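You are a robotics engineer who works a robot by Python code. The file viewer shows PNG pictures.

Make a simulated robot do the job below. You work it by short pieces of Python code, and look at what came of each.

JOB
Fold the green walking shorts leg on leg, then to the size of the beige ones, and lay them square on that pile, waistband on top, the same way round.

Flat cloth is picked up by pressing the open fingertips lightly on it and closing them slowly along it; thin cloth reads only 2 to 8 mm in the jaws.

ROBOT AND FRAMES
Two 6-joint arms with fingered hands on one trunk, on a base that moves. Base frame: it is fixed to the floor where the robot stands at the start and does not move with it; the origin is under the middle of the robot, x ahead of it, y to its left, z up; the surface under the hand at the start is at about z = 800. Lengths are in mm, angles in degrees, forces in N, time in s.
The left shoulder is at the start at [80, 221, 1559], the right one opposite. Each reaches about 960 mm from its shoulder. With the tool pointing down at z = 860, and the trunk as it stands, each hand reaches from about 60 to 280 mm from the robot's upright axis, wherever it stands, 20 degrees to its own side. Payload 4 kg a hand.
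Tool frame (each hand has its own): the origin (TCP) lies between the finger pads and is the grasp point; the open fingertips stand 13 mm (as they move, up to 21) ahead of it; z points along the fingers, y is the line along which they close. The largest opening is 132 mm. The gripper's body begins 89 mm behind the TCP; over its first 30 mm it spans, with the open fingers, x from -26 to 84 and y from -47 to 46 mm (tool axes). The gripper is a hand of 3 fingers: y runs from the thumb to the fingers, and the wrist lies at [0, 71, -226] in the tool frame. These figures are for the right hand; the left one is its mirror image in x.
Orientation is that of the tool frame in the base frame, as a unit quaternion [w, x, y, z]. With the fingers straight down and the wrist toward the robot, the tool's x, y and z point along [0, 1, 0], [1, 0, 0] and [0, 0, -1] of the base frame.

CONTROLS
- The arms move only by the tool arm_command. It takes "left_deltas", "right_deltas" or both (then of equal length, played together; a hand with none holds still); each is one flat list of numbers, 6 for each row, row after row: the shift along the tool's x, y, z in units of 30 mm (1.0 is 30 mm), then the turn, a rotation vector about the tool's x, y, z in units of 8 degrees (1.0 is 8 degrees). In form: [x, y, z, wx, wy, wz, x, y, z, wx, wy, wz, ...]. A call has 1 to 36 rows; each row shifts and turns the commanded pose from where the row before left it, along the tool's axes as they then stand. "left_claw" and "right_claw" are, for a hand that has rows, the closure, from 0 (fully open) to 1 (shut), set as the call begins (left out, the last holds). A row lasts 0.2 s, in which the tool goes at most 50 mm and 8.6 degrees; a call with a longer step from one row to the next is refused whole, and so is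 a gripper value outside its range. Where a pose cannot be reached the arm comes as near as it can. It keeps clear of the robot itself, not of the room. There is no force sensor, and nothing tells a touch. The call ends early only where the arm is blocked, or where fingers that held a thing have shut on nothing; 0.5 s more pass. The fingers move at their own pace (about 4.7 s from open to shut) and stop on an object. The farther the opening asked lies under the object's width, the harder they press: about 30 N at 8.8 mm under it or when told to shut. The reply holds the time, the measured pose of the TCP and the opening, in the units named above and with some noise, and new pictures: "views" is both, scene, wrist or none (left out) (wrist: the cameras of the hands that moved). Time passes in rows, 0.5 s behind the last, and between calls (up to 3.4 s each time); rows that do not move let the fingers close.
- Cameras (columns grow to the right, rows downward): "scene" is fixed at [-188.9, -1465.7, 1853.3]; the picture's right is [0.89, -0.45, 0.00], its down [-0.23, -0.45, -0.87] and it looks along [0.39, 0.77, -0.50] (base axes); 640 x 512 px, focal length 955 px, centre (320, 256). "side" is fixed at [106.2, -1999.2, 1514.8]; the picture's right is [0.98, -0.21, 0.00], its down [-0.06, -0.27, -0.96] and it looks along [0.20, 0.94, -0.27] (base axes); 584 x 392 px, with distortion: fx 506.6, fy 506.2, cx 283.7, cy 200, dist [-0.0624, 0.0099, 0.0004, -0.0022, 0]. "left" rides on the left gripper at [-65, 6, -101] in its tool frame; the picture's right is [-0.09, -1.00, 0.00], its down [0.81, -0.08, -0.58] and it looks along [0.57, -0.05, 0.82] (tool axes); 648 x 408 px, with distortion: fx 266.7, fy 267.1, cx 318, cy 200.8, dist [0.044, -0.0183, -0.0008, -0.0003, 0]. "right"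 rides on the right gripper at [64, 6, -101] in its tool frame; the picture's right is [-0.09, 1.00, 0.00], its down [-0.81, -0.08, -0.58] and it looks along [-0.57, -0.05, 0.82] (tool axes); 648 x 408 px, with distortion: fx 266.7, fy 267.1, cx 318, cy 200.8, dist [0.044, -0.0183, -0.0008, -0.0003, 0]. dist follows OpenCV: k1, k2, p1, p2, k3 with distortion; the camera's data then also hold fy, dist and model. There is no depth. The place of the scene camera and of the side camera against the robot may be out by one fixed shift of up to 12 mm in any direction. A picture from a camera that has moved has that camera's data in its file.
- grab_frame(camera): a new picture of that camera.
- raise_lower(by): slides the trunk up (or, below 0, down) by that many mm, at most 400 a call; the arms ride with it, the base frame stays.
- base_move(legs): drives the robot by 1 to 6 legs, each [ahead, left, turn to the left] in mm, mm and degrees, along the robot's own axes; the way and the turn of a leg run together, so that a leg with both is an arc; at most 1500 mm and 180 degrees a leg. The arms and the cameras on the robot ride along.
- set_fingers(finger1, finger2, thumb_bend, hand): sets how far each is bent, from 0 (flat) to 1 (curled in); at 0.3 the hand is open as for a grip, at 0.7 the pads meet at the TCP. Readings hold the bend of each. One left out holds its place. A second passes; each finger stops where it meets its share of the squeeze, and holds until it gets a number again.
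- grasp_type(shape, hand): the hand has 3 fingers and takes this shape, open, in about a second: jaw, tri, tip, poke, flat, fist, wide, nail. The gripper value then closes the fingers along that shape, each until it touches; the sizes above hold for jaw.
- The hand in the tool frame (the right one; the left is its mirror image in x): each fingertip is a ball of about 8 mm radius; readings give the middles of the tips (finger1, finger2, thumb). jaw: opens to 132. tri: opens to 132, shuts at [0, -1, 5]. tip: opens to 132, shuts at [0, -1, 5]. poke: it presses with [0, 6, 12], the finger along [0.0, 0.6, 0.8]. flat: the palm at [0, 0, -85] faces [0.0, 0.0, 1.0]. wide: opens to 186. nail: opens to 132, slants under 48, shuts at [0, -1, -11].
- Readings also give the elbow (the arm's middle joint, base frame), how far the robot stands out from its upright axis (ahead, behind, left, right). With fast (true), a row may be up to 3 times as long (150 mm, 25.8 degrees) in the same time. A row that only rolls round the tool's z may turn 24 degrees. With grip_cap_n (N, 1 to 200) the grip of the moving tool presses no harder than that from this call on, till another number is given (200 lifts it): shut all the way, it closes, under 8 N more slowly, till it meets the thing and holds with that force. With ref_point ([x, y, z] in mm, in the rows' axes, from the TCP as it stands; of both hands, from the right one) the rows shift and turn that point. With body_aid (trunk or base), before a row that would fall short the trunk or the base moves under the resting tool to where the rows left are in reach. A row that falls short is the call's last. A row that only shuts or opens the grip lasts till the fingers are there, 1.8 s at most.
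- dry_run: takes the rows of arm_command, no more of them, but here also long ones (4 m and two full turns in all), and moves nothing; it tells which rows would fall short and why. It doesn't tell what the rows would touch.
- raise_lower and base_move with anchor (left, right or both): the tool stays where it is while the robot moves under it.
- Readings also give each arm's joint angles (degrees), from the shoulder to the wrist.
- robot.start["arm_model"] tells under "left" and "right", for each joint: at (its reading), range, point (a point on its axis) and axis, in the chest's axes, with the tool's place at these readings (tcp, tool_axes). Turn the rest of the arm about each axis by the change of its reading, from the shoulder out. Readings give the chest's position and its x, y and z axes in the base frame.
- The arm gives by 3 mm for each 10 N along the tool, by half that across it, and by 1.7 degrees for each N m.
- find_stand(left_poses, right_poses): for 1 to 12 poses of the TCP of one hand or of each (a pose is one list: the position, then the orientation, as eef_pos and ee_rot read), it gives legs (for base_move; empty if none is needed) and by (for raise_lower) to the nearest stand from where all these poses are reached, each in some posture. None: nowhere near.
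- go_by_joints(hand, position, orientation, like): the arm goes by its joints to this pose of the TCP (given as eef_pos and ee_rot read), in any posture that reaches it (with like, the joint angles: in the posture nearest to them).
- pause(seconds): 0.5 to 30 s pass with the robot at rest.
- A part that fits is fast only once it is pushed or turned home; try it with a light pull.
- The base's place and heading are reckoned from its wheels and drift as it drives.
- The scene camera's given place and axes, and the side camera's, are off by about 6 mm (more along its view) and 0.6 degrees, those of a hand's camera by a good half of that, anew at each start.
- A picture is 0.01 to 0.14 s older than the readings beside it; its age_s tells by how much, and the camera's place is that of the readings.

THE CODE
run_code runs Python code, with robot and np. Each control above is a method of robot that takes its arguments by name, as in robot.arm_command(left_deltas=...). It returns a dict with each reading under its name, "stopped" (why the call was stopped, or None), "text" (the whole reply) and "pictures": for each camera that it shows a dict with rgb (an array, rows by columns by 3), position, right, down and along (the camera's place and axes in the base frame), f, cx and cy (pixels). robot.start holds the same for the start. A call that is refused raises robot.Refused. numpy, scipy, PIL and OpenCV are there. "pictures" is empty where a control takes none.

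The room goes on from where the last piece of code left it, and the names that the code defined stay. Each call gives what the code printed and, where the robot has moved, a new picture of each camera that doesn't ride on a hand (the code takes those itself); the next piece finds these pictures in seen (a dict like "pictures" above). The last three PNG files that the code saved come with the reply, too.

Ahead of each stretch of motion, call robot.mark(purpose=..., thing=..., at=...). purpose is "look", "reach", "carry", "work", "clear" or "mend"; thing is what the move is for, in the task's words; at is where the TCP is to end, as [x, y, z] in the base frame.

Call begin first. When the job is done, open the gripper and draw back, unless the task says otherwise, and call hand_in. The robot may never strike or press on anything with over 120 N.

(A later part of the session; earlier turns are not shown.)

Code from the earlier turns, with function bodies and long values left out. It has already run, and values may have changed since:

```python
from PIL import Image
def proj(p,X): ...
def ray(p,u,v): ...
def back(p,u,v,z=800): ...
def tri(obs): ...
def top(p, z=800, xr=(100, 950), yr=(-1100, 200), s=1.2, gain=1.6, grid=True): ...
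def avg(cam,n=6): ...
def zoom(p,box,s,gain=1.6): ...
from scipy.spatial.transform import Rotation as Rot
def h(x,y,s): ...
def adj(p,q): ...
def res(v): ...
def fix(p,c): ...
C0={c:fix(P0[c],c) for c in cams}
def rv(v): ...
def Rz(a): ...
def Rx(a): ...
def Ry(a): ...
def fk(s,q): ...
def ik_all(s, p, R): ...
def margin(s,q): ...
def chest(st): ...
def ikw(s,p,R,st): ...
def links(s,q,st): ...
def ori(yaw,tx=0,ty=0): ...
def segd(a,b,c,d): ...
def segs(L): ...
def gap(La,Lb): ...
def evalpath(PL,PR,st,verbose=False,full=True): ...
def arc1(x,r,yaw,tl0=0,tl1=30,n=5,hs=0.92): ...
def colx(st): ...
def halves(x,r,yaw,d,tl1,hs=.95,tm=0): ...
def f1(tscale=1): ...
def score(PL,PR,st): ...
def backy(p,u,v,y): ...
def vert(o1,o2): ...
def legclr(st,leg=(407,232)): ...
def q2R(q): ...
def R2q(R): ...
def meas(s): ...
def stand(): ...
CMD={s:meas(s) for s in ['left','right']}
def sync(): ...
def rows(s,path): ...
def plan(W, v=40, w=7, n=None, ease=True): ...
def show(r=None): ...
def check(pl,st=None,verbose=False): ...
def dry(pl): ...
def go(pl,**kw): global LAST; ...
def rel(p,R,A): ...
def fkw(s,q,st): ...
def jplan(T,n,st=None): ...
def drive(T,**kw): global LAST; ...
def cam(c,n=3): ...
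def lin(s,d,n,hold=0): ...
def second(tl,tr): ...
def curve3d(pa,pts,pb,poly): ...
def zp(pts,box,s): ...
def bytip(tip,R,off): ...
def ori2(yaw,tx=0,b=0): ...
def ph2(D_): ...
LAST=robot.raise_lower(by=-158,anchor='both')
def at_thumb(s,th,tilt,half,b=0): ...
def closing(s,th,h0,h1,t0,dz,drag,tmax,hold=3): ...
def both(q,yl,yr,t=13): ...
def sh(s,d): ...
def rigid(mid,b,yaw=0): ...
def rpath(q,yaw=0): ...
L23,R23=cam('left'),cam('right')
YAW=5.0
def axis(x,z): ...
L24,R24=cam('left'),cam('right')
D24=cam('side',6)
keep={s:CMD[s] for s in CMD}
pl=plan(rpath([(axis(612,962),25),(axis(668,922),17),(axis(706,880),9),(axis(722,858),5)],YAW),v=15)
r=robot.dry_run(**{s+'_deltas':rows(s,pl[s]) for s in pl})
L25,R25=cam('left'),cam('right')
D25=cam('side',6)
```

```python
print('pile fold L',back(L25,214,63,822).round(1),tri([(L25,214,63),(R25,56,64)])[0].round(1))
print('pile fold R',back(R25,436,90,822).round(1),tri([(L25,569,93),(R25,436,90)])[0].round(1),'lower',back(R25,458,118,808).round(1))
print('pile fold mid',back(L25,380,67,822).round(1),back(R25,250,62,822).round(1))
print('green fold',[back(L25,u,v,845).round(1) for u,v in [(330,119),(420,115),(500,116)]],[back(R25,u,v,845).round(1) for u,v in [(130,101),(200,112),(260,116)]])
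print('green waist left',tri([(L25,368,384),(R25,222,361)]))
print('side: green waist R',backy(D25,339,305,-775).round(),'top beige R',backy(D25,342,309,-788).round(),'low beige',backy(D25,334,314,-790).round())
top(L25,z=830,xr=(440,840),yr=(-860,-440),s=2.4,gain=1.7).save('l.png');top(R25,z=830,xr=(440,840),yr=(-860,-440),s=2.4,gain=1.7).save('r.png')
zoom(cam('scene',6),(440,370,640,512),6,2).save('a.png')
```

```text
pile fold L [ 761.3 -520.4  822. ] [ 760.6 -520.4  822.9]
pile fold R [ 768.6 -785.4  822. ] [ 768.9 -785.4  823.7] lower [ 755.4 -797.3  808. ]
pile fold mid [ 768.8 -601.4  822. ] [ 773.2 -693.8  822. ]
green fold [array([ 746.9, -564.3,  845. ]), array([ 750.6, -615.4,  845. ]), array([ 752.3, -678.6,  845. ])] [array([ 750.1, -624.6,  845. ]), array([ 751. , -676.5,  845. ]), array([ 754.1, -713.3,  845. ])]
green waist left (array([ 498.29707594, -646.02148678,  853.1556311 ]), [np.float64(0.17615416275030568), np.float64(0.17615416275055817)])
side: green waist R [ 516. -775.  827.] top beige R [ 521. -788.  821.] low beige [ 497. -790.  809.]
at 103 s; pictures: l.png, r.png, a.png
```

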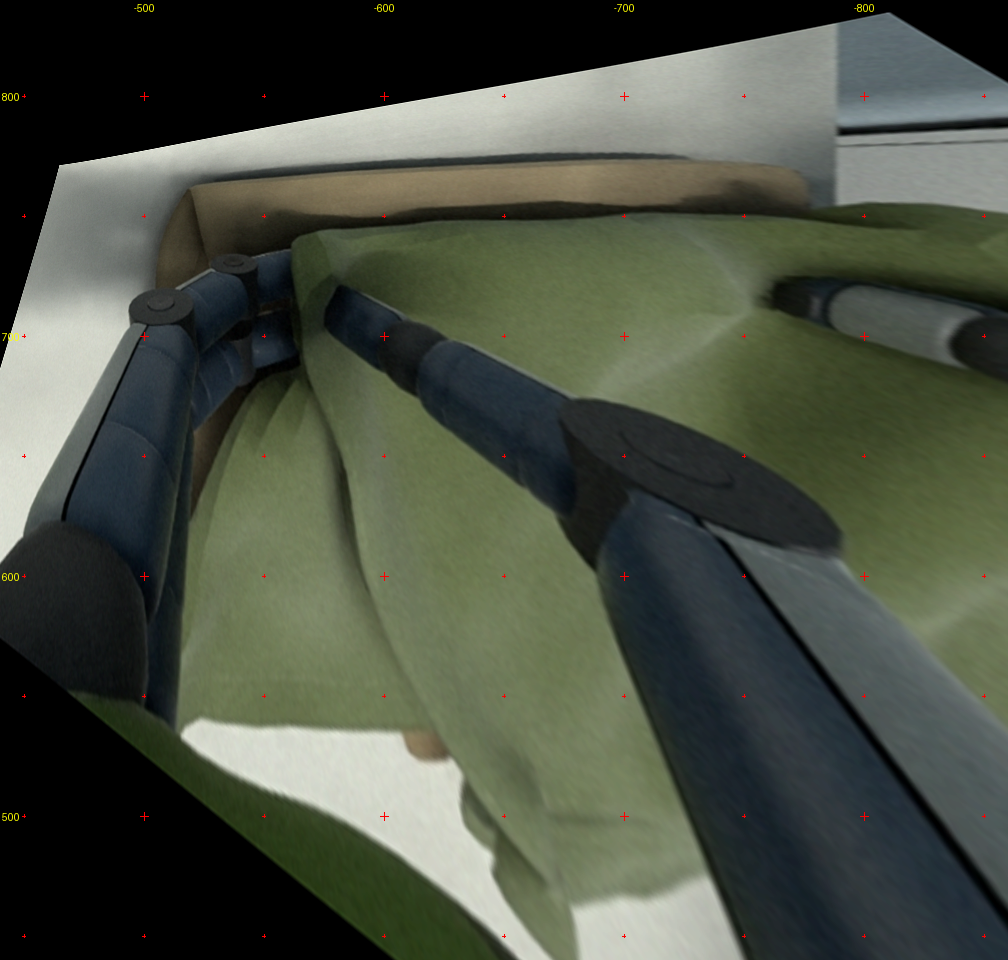

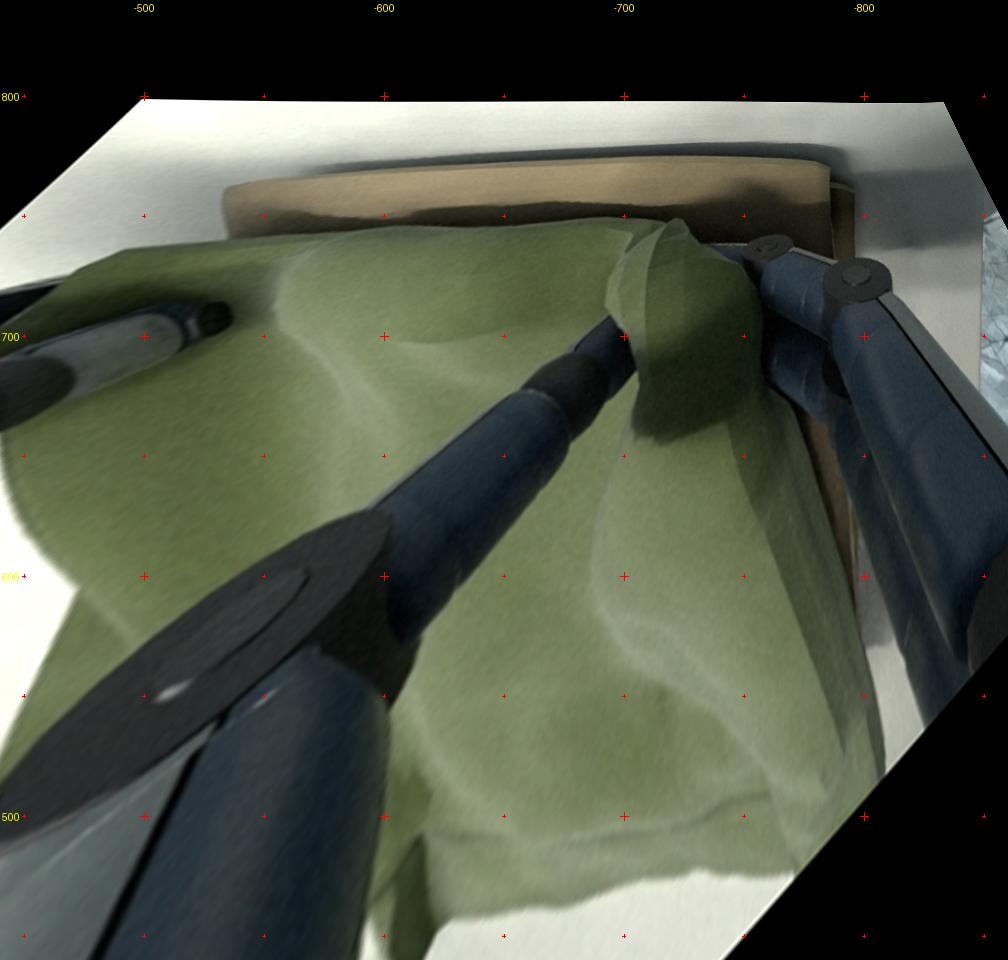

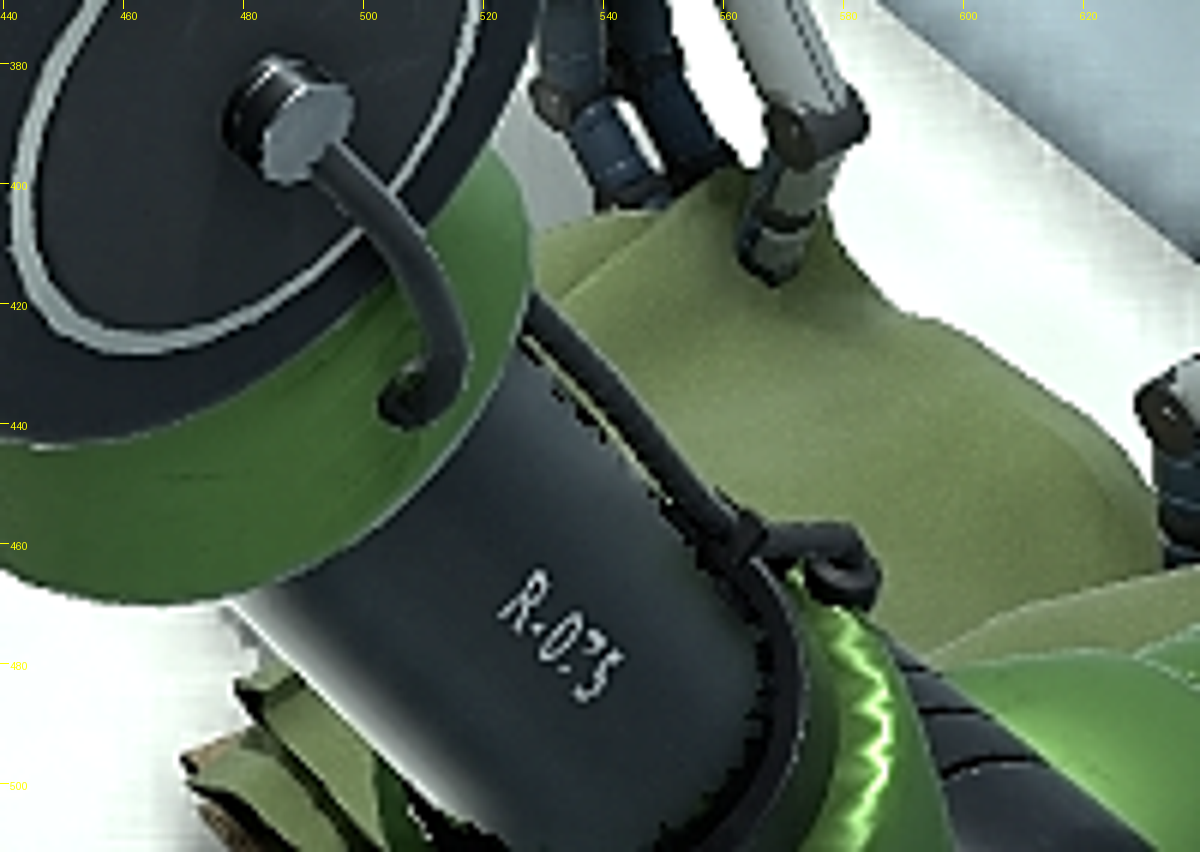

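```python
pl=plan(rpath([(axis(733,851),2),(axis(738,847),0)],YAW),v=6);check(pl);go(pl)
robot.mark(purpose='clear',thing='let go of the green shorts on the pile',at=[733,-530,850])
def at_thumb2(s,th,tilt,half):
    R=Rz(YAW)@(ori2(90,-tilt,0) if s=='left' else ori2(-90,tilt,0))
    return bytip(th,R,(0,-half,4))
TH={s:CMD[s][0]+CMD[s][1]@np.array([0,-14,4]) for s in CMD};print(TH)
def opening(s,n=10,hold=1):
    out=[]
    for i in range(1,n+1):
        f=i/n;hh=14+28*f;t=min(24,max(7,np.degrees(np.arcsin(10.5/(2*hh)))))
        out.append(at_thumb2(s,TH[s]+[0,0,3*f],t,hh))
    return out+[out[-1]]*hold
pl=dict(left=opening('left'),right=opening('right'));check(pl);go(pl,left_claw=0.5,right_claw=0.5)
L26,R26=cam('left'),cam('right');D26=cam('side',6)
zoom(L26,(0,0,648,408),2,2).save('l.png');zoom(R26,(0,0,648,408),2,2).save('r.png');zoom(D26,(260,200,470,340),6).save('a.png')
```

```text
rows 6 margin,gap,wall,elbow [ 18. 138.  40. 233.]
t 105.1 stopped None base [73.2, -739.6, 4.7] chest z 1400.5
  left [ 733.9 -557.6  843.7] err [-0.4  0.2  0.2] 0.5deg gap 8.8 tips [[-12.1, 7.6, 4.2], [12.2, 10.8, 3.5], [-0.4, -10.4, 1.9]] q [6.0, 39.0, 0.0, 38.6, 63.5, -89.6, 75.8]
  right [ 741.6 -746.2  843.9] err [-0.1 -0.5  0.4] 0.3deg gap 11.6 tips [[12.6, -0.7, 2.9], [-11.8, -0.2, 5.5], [-0.7, -22.2, 2.3]] q [-0.2, 36.2, 0.0, 43.8, 64.4, -85.6, 80.5]
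{'left': array([ 735.55399459, -572.18532066,  845.5       ]), 'right': array([ 740.44600541, -731.36467934,  845.5       ])}
rows 11 margin,gap,wall,elbow [ 25. 143.  41. 255.]
t 107.8 stopped None base [73.2, -739.6, 4.7] chest z 1400.4
  left [ 731.7 -530.5  847. ] err [-0.2 -0.3 -0.2] 0.2deg gap 66.8 tips [[-12.4, 40.1, 5.0], [11.9, 41.4, 5.7], [0.0, -42.1, 4.3]] q [3.0, 35.7, 0.0, 51.6, 47.2, -90.1, 86.1]
  right [ 744.2 -773.2  847. ] err [ 0.1  0.2 -0.2] 0.2deg gap 66.4 tips [[12.0, 41.3, 4.9], [-12.0, 41.4, 5.5], [-0.5, -42.0, 4.9]] q [-3.2, 34.3, 0.0, 54.1, 47.3, -86.7, 90.5]
at 109 s; pictures: scene, side, l.png, r.png, a.png
```

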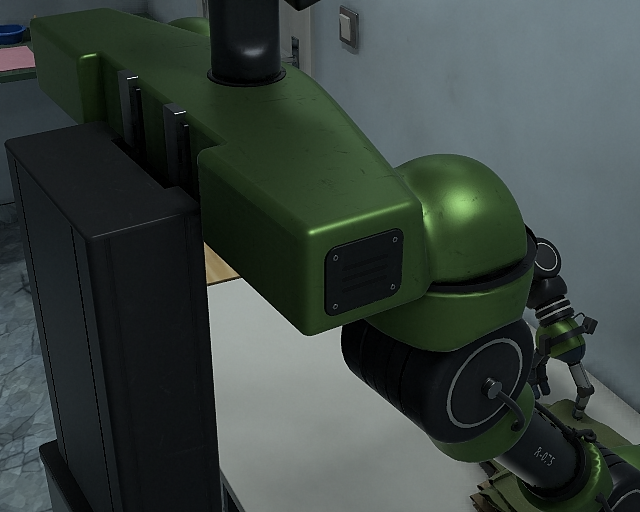

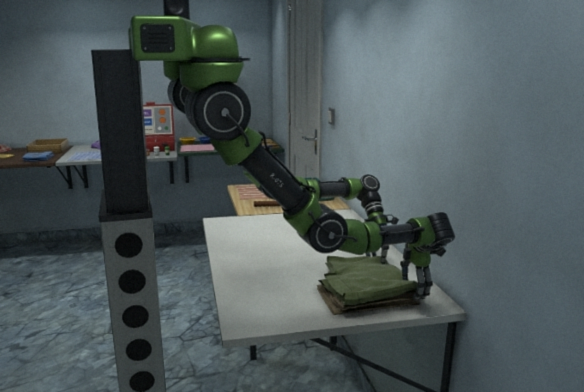

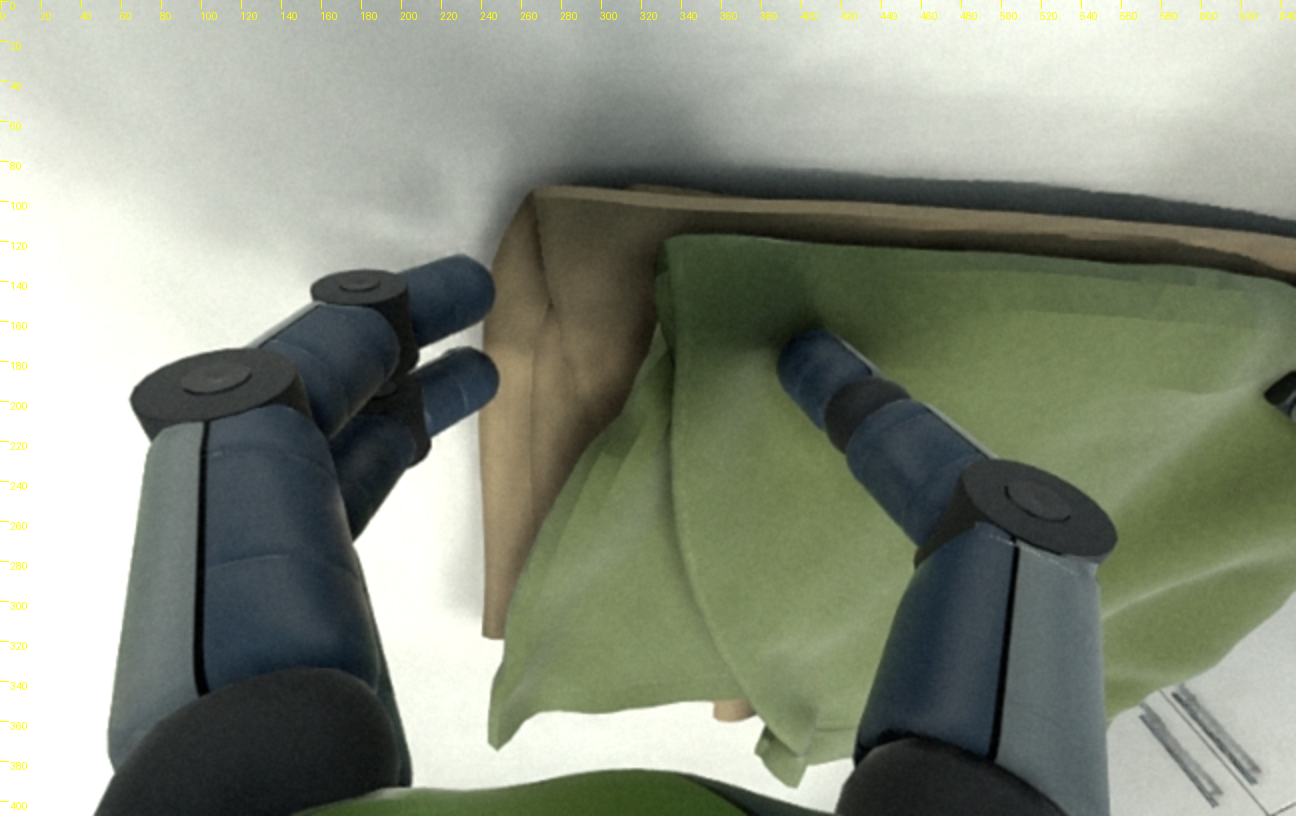

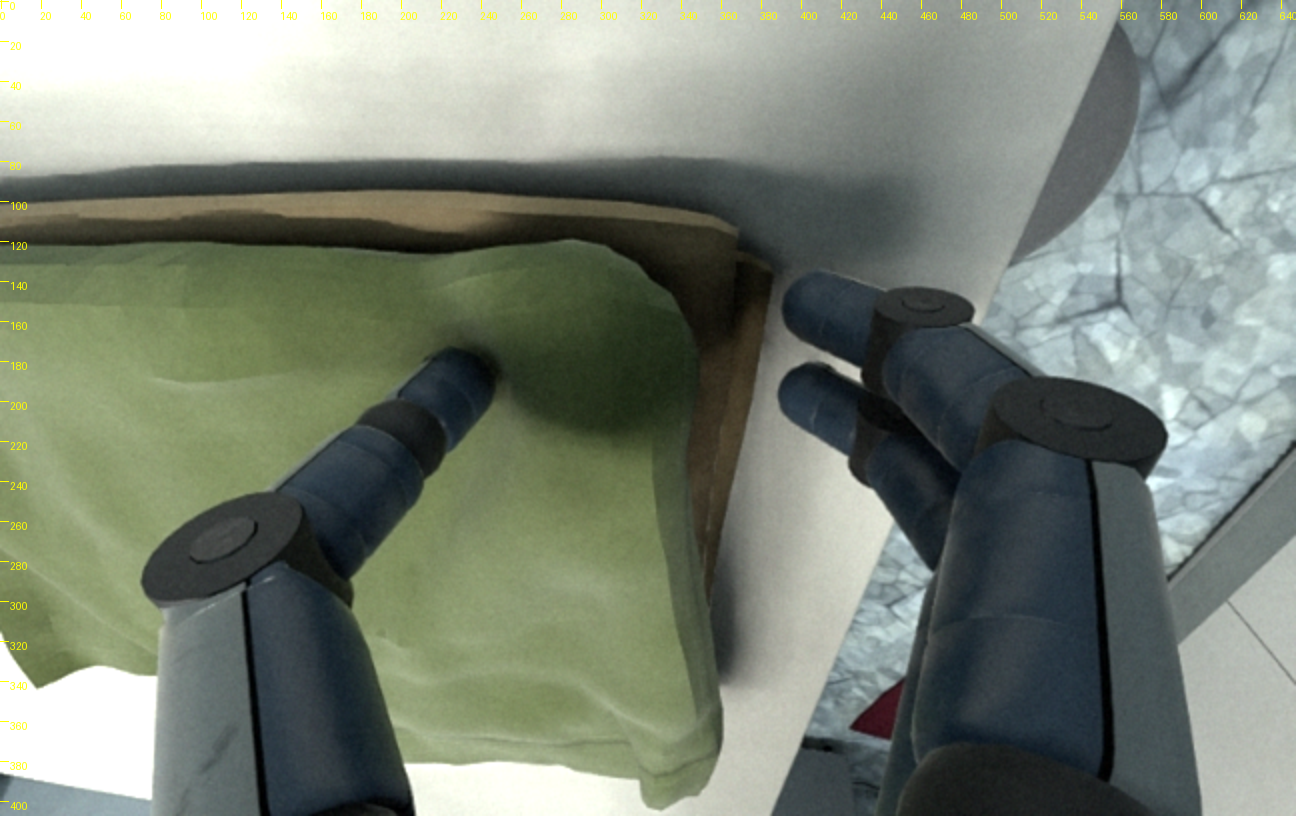

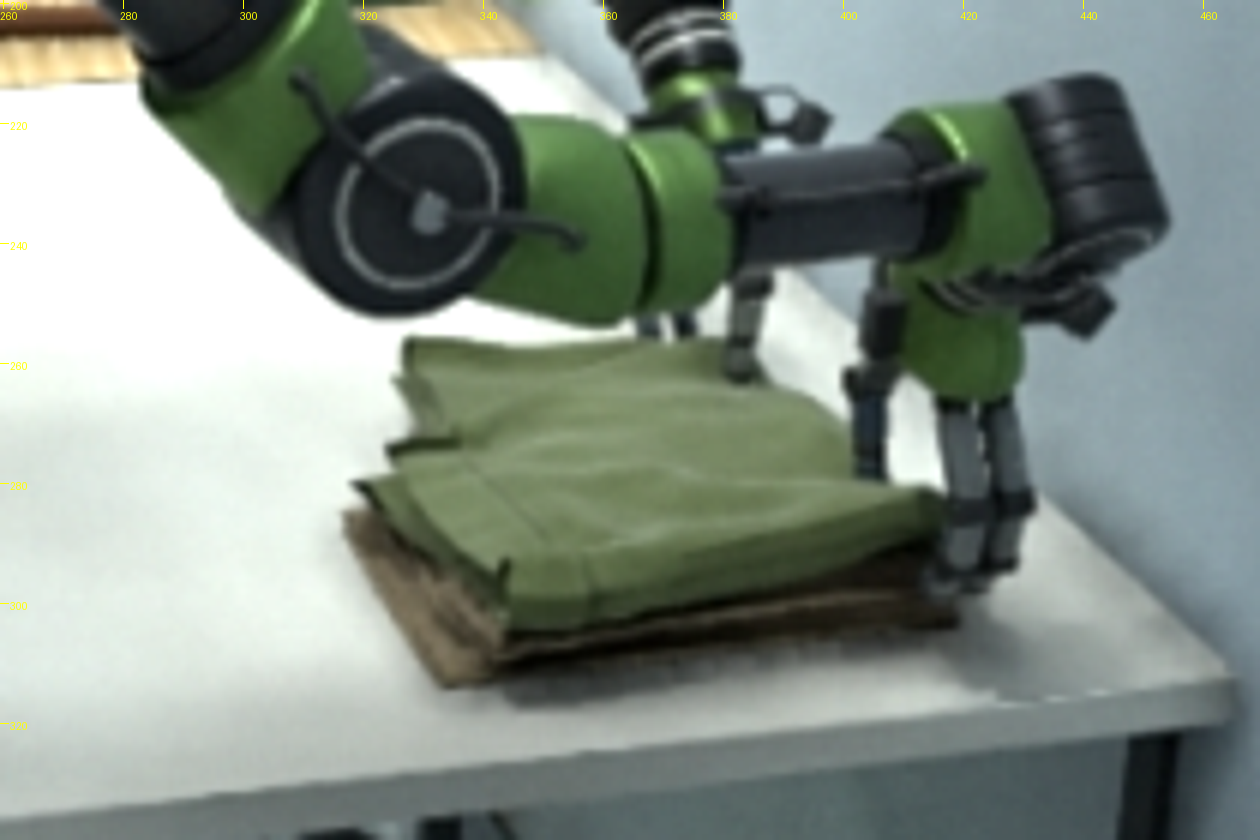

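```python
L26,R26=cam('left',6),cam('right',6);S26=cam('scene',6)
zoom(L26,(220,70,440,390),4,2.4).save('l.png')
a=top(L26,z=838,xr=(440,820),yr=(-860,-440),s=2,gain=1.8);b=top(R26,z=838,xr=(440,820),yr=(-860,-440),s=2,gain=1.8)
im=Image.new('RGB',(1680,760));im.paste(a,(0,0));im.paste(b,(840,0));im.save('r.png')
zoom(S26,(440,370,640,512),6,2).save('a.png')
print(tri([(L26,334,121),(S26,567,400)]))
print('pile fold',back(L26,266,95,823).round(),back(R26,368,115,823).round())
```

```text
(array([ 754.78078997, -523.5892032 ,  844.77566395]), [np.float64(10.706904810032105), np.float64(10.7069048100318)])
pile fold [ 762. -504.  823.] [ 773. -794.  823.]
at 112 s; pictures: l.png, r.png, a.png
```

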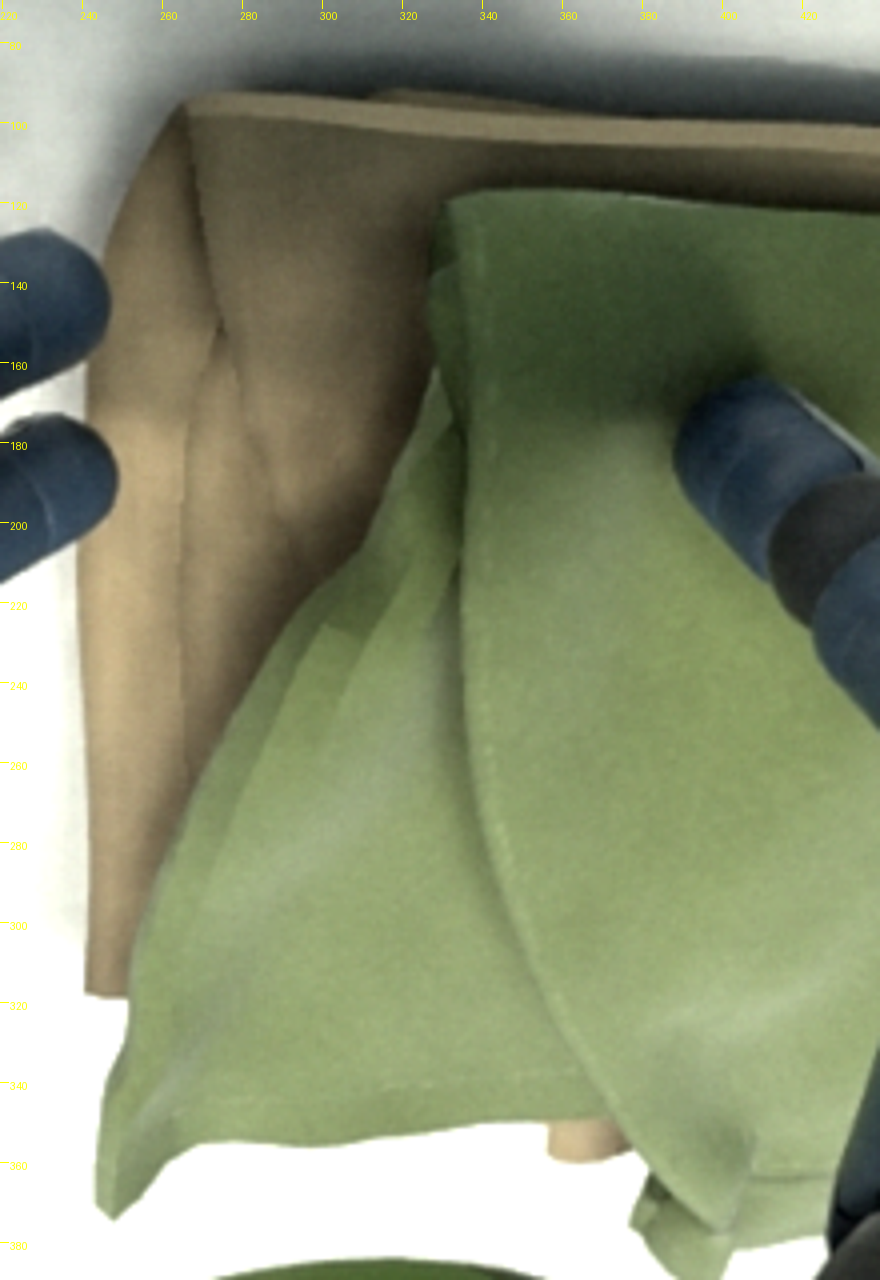

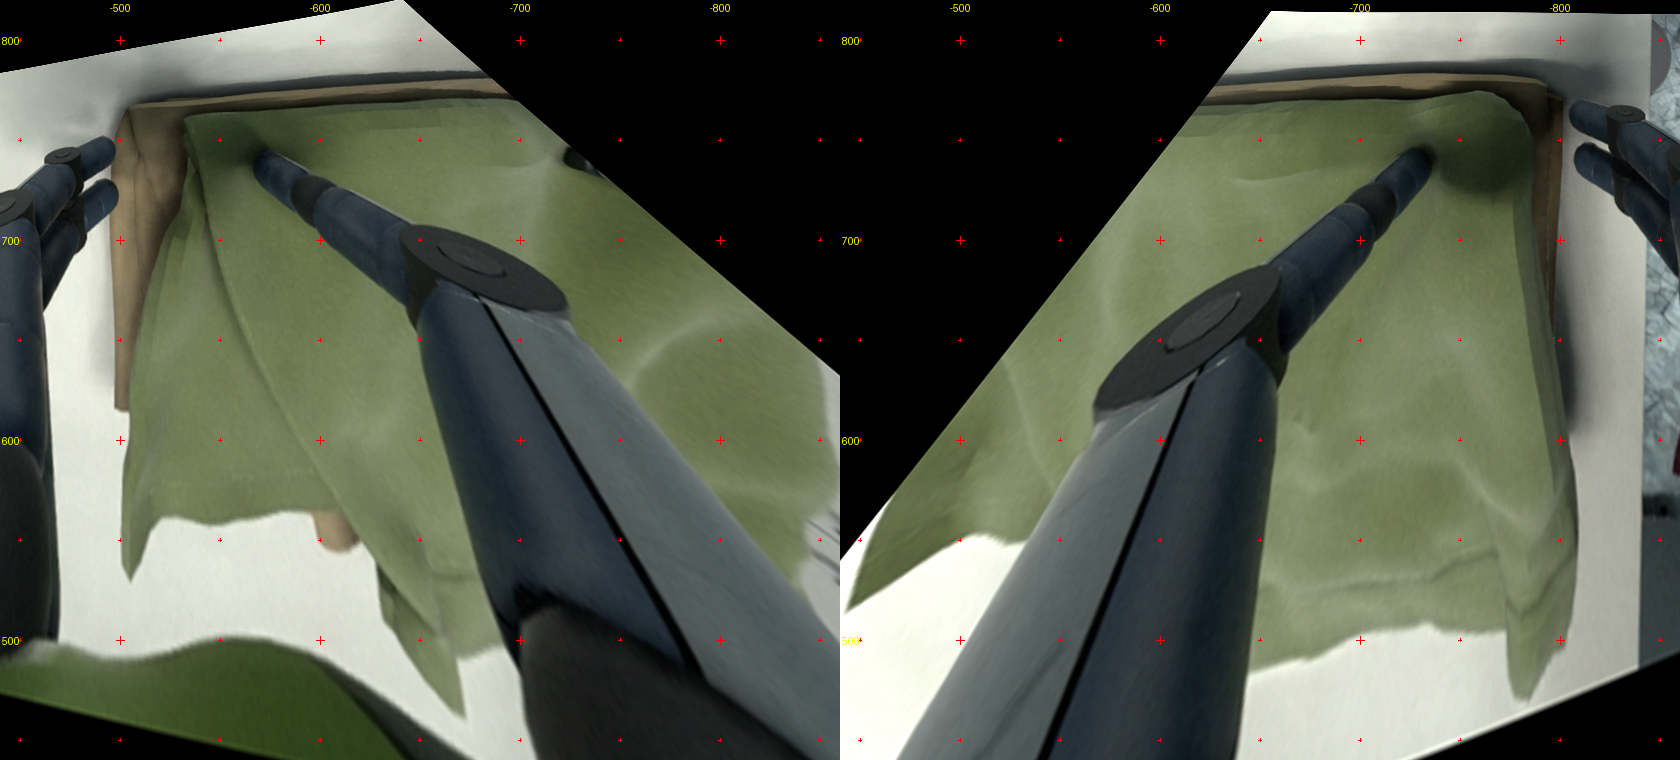

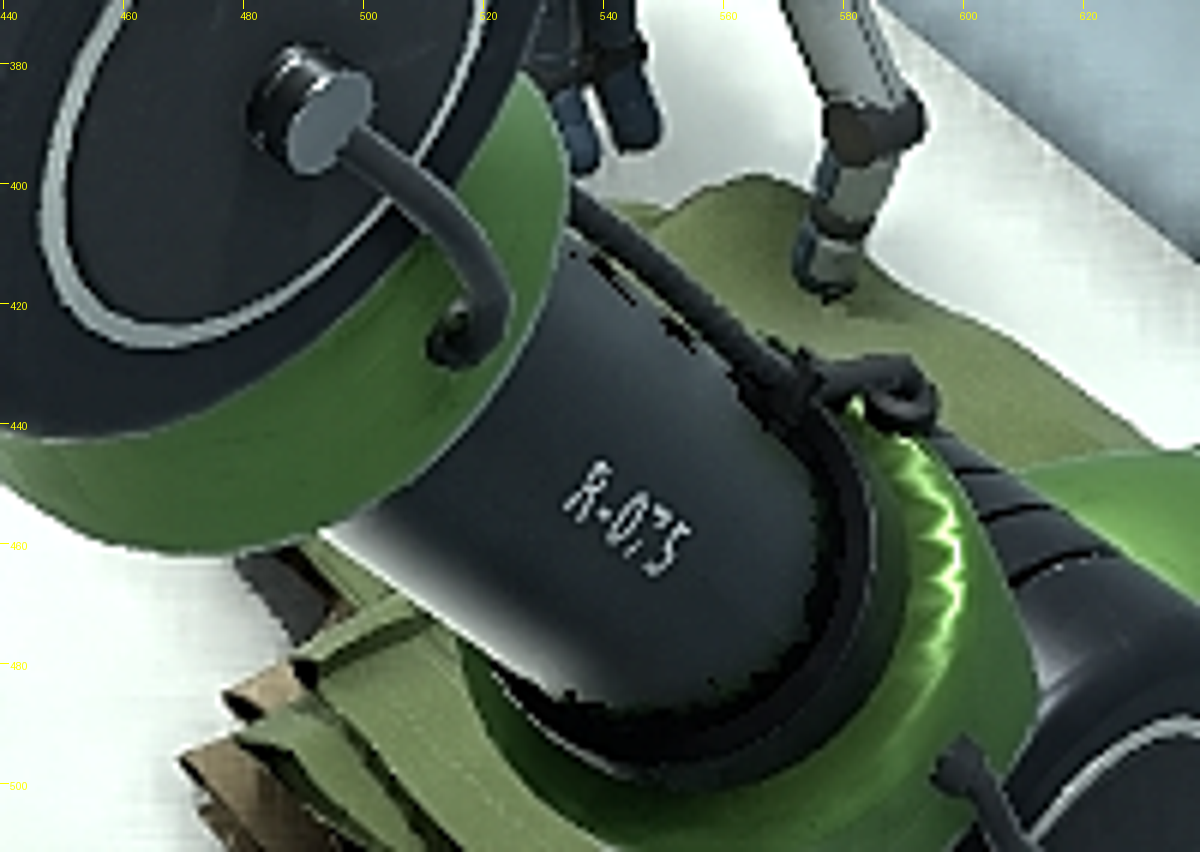

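```python
robot.mark(purpose='clear',thing='draw the hands up from the pile',at=[722,-515,985])
def rot_(s,d,b): p,R=CMD[s];return (p+np.array(d,float),Rz(YAW)@Ry(-b)@Rz(-YAW)@R)
pl=plan({s:[rot_(s,[0,0,22],0)] for s in CMD},v=10,n=2);go(pl)
W=dict(left=[rot_('left',[-2,4,50],3),rot_('left',[-10,12,120],10)],right=[rot_('right',[-2,-4,50],3),rot_('right',[-10,-12,120],10)])
pl=plan(W,v=24);check(pl);go(pl,left_claw=0,right_claw=0)
L27,R27=cam('left',4),cam('right',4);D27=cam('side',8);S27=cam('scene',4)
zoom(L27,(0,0,648,408),2,2).save('l.png');zoom(R27,(0,0,648,408),2,2).save('r.png');zoom(D27,(290,230,450,330),9).save('a.png')
```

```text
t 112.4 stopped None base [73.3, -739.7, 4.7] chest z 1400.4
  left [ 731.6 -530.6  868.9] err [-0.3 -0.4 -0.3] 0.2deg gap 66.8 tips [[-12.4, 40.1, 5.0], [11.9, 41.4, 5.7], [0.8, -41.8, 3.8]] q [3.0, 35.0, 0.0, 56.4, 47.3, -92.8, 89.1]
  right [ 743.8 -773.7  869.2] err [-0.3 -0.3 -0. ] 0.1deg gap 66.0 tips [[12.0, 41.3, 4.9], [-12.0, 41.4, 5.5], [-0.5, -42.0, 4.9]] q [-3.2, 33.6, 0.0, 58.9, 47.2, -89.5, 93.6]
rows 8 margin,gap,wall,elbow [ 13. 172.  41. 227.]
t 114.4 stopped None base [73.3, -739.6, 4.7] chest z 1400.4
  left [ 721.9 -518.3  988.5] err [ 0.  -0.1 -0.7] 0.2deg gap 131.6 tips [[-12.0, 74.7, 5.1], [11.8, 74.0, 6.2], [0.0, -75.2, 3.7]] q [4.6, 29.5, 0.0, 85.4, 49.5, -102.8, 98.4]
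  right [ 734.  -785.3  989.1] err [-0.1  0.1 -0.1] 0.0deg gap 131.6 tips [[12.4, 73.8, 5.4], [-11.9, 73.3, 5.6], [0.1, -76.7, 4.4]] q [-2.3, 28.0, 0.0, 87.9, 47.7, -99.3, 102.9]
at 114 s; pictures: scene, side, l.png, r.png, a.png
```

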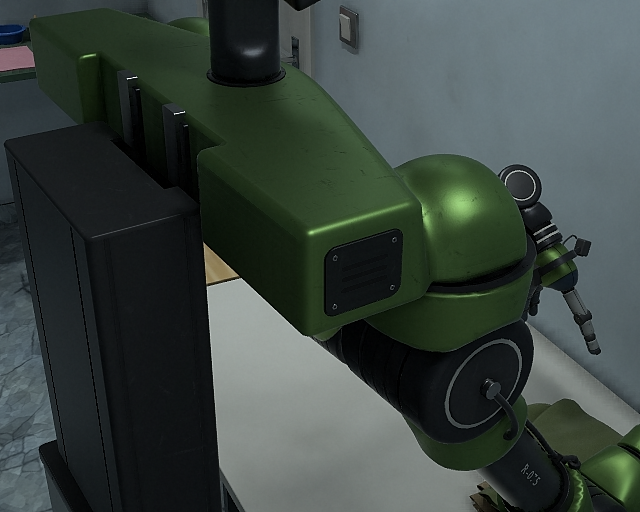

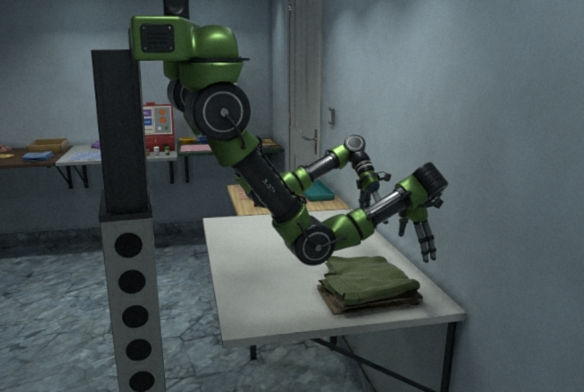

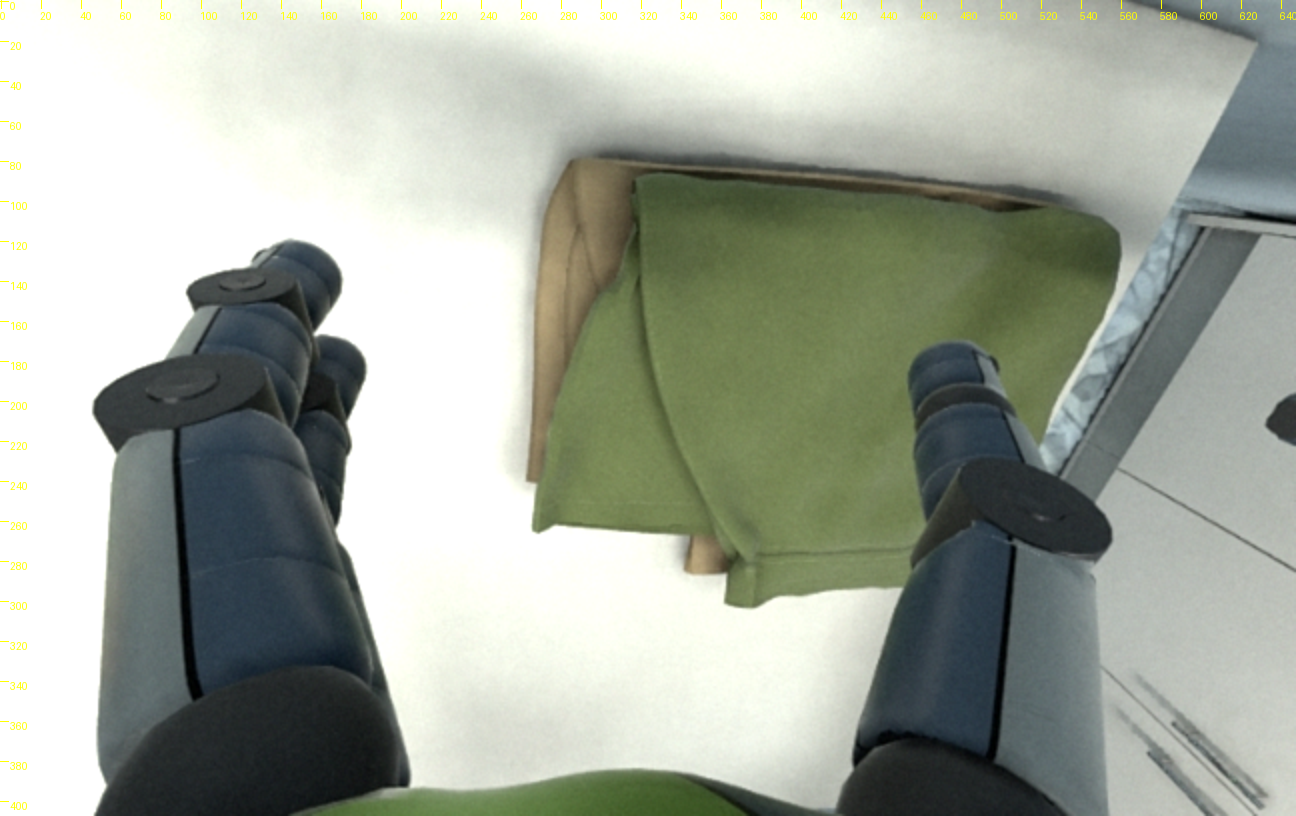

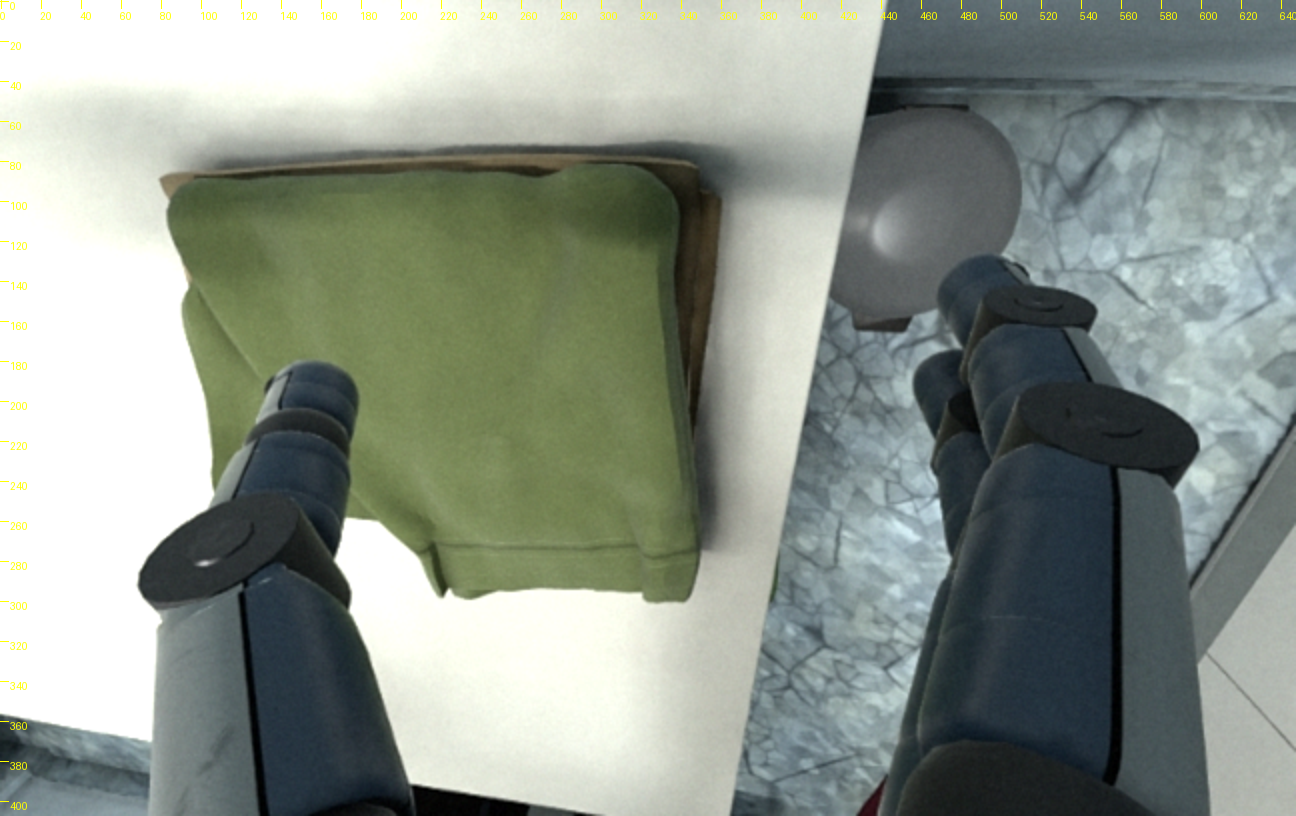

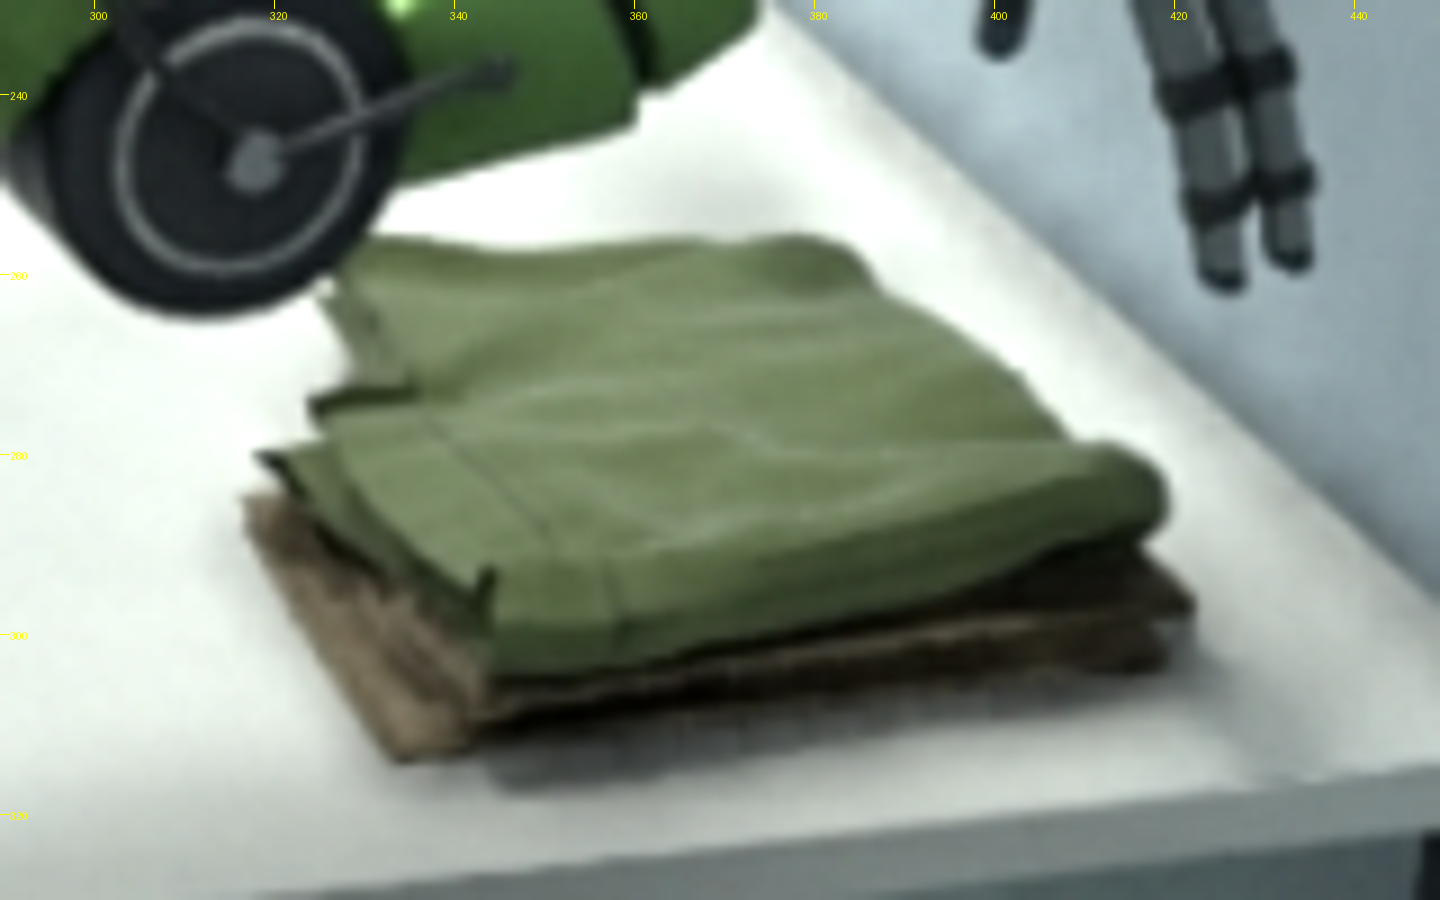

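```python
a=top(L27,z=842,xr=(440,820),yr=(-860,-440),s=2,gain=1.8);b=top(R27,z=842,xr=(440,820),yr=(-860,-440),s=2,gain=1.8)
im=Image.new('RGB',(1680,760));im.paste(a,(0,0));im.paste(b,(840,0));im.save('r.png')
T=lambda o:(tri(o)[0].round(),np.round(tri(o)[1],1))
print('green fold L',T([(L27,318,92),(R27,85,100)]))
print('green fold R',T([(L27,557,115),(R27,332,92)]))
print('green waist L top',T([(L27,378,302),(R27,222,298)]),'seam L',T([(L27,378,277),(R27,219,272)]))
print('beige fold L',T([(L27,285,80),(R27,80,89)]),'R',back(R27,349,83,822).round(),'low R',back(R27,360,98,808).round())
print('green hem L',back(L27,267,265,842).round(),'beige hem L',back(L27,264,240,818).round(),'beige waist L',back(L27,342,286,822).round())
print('green waist R',back(R27,344,300,840).round(),'edge mid',back(R27,280,294,836).round())
for n,(u,v,y) in dict(gtop_corner=(412,279,-750),gbot_corner=(412,289,-765),g_waist_top=(345,293,-760),g_waist_bot=(345,305,-780),beige_top_fold=(422,296,-775),beige_top_waist=(342,309,-788),beige_low=(334,314,-790)).items(): print(n,backy(D27,u,v,y).round())
print('others unchanged:',end=' ')
for c,box in (('side',(228,178,345,212)),): print(np.abs(D27['rgb'][box[1]:box[3],box[0]:box[2]].astype(int)-C0['side']['rgb'][box[1]:box[3],box[0]:box[2]]).mean())
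```

```text
green fold L (array([ 754., -533.,  846.]), array([1.5, 1.5]))
green fold R (array([ 768., -778.,  848.]), array([0.1, 0.1]))
green waist L top (array([ 520., -647.,  859.]), array([0.8, 0.8])) seam L (array([ 552., -643.,  848.]), array([0.3, 0.3]))
beige fold L (array([ 760., -504.,  820.]), array([0.3, 0.3])) R [ 774. -792.  822.] low R [ 761. -803.  808.]
green hem L [ 560. -503.  842.] beige hem L [ 579. -497.  818.] beige waist L [ 512. -609.  822.]
green waist R [ 520. -803.  840.] edge mid [ 513. -717.  836.]
gtop_corner [ 746. -750.  872.]
gbot_corner [ 741. -765.  848.]
g_waist_top [ 537. -760.  855.]
g_waist_bot [ 532. -780.  828.]
beige_top_fold [ 770. -775.  827.]
beige_top_waist [ 521. -788.  821.]
beige_low [ 497. -790.  809.]
others unchanged: 36.39517345399698
at 114 s; pictures: r.png
```

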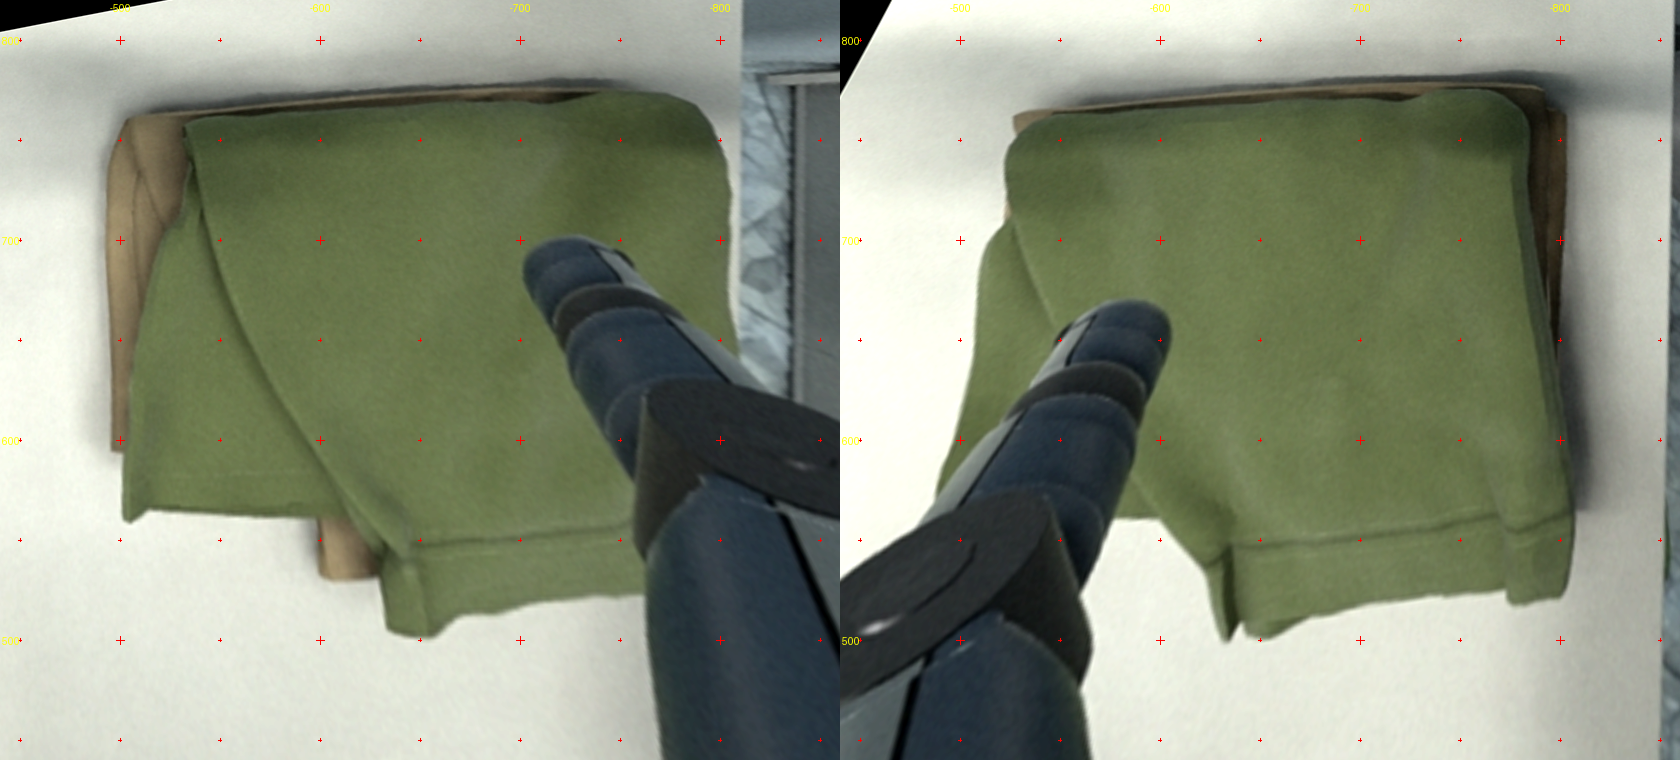

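```python
robot.mark(purpose='clear',thing='draw back from the finished pile',at=[545,-545,1065])
W=dict(left=[rot_('left',[-80,-12,45],14),rot_('left',[-175,-26,78],30)],right=[rot_('right',[-80,-7,45],14),rot_('right',[-175,-14,78],30)])
pl=plan(W,v=30);check(pl)
r=robot.dry_run(**{s+'_deltas':rows(s,pl[s]) for s in pl});print(r['text'][:120])
if 'every row is in reach' in r['text']: go(pl)
L28,R28=cam('left',3),cam('right',3);D28=cam('side',6)
zoom(L28,(0,0,648,408),2,2).save('l.png');zoom(R28,(0,0,648,408),2,2).save('r.png');zoom(D28,(290,230,450,330),9).save('a.png')
```

```text
rows 9 margin,gap,wall,elbow [  6. 183.  79. 162.]
every row is in reach
left fingertips at the last pose, as now bent (base frame): [[559.0, -470.0, 1064.0], [541.0, -472
t 116.8 stopped None base [73.3, -739.6, 4.7] chest z 1400.4
  left [ 546.8 -544.5 1067.2] err [-0.1 -0.3 -0. ] 0.1deg gap 131.6 tips [[-12.0, 74.7, 5.1], [11.8, 74.0, 6.2], [0.0, -75.2, 3.7]] q [6.7, -6.6, 0.0, 140.3, 51.3, -95.9, 89.6]
  right [ 559.8 -799.4 1067.5] err [ 0.7 -0.   0.3] 0.3deg gap 131.6 tips [[12.4, 73.8, 5.4], [-11.9, 73.3, 5.6], [0.1, -76.7, 4.4]] q [-4.9, -7.7, 0.0, 141.5, 43.8, -90.1, 95.1]
at 117 s; pictures: scene, side, l.png, r.png, a.png
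```

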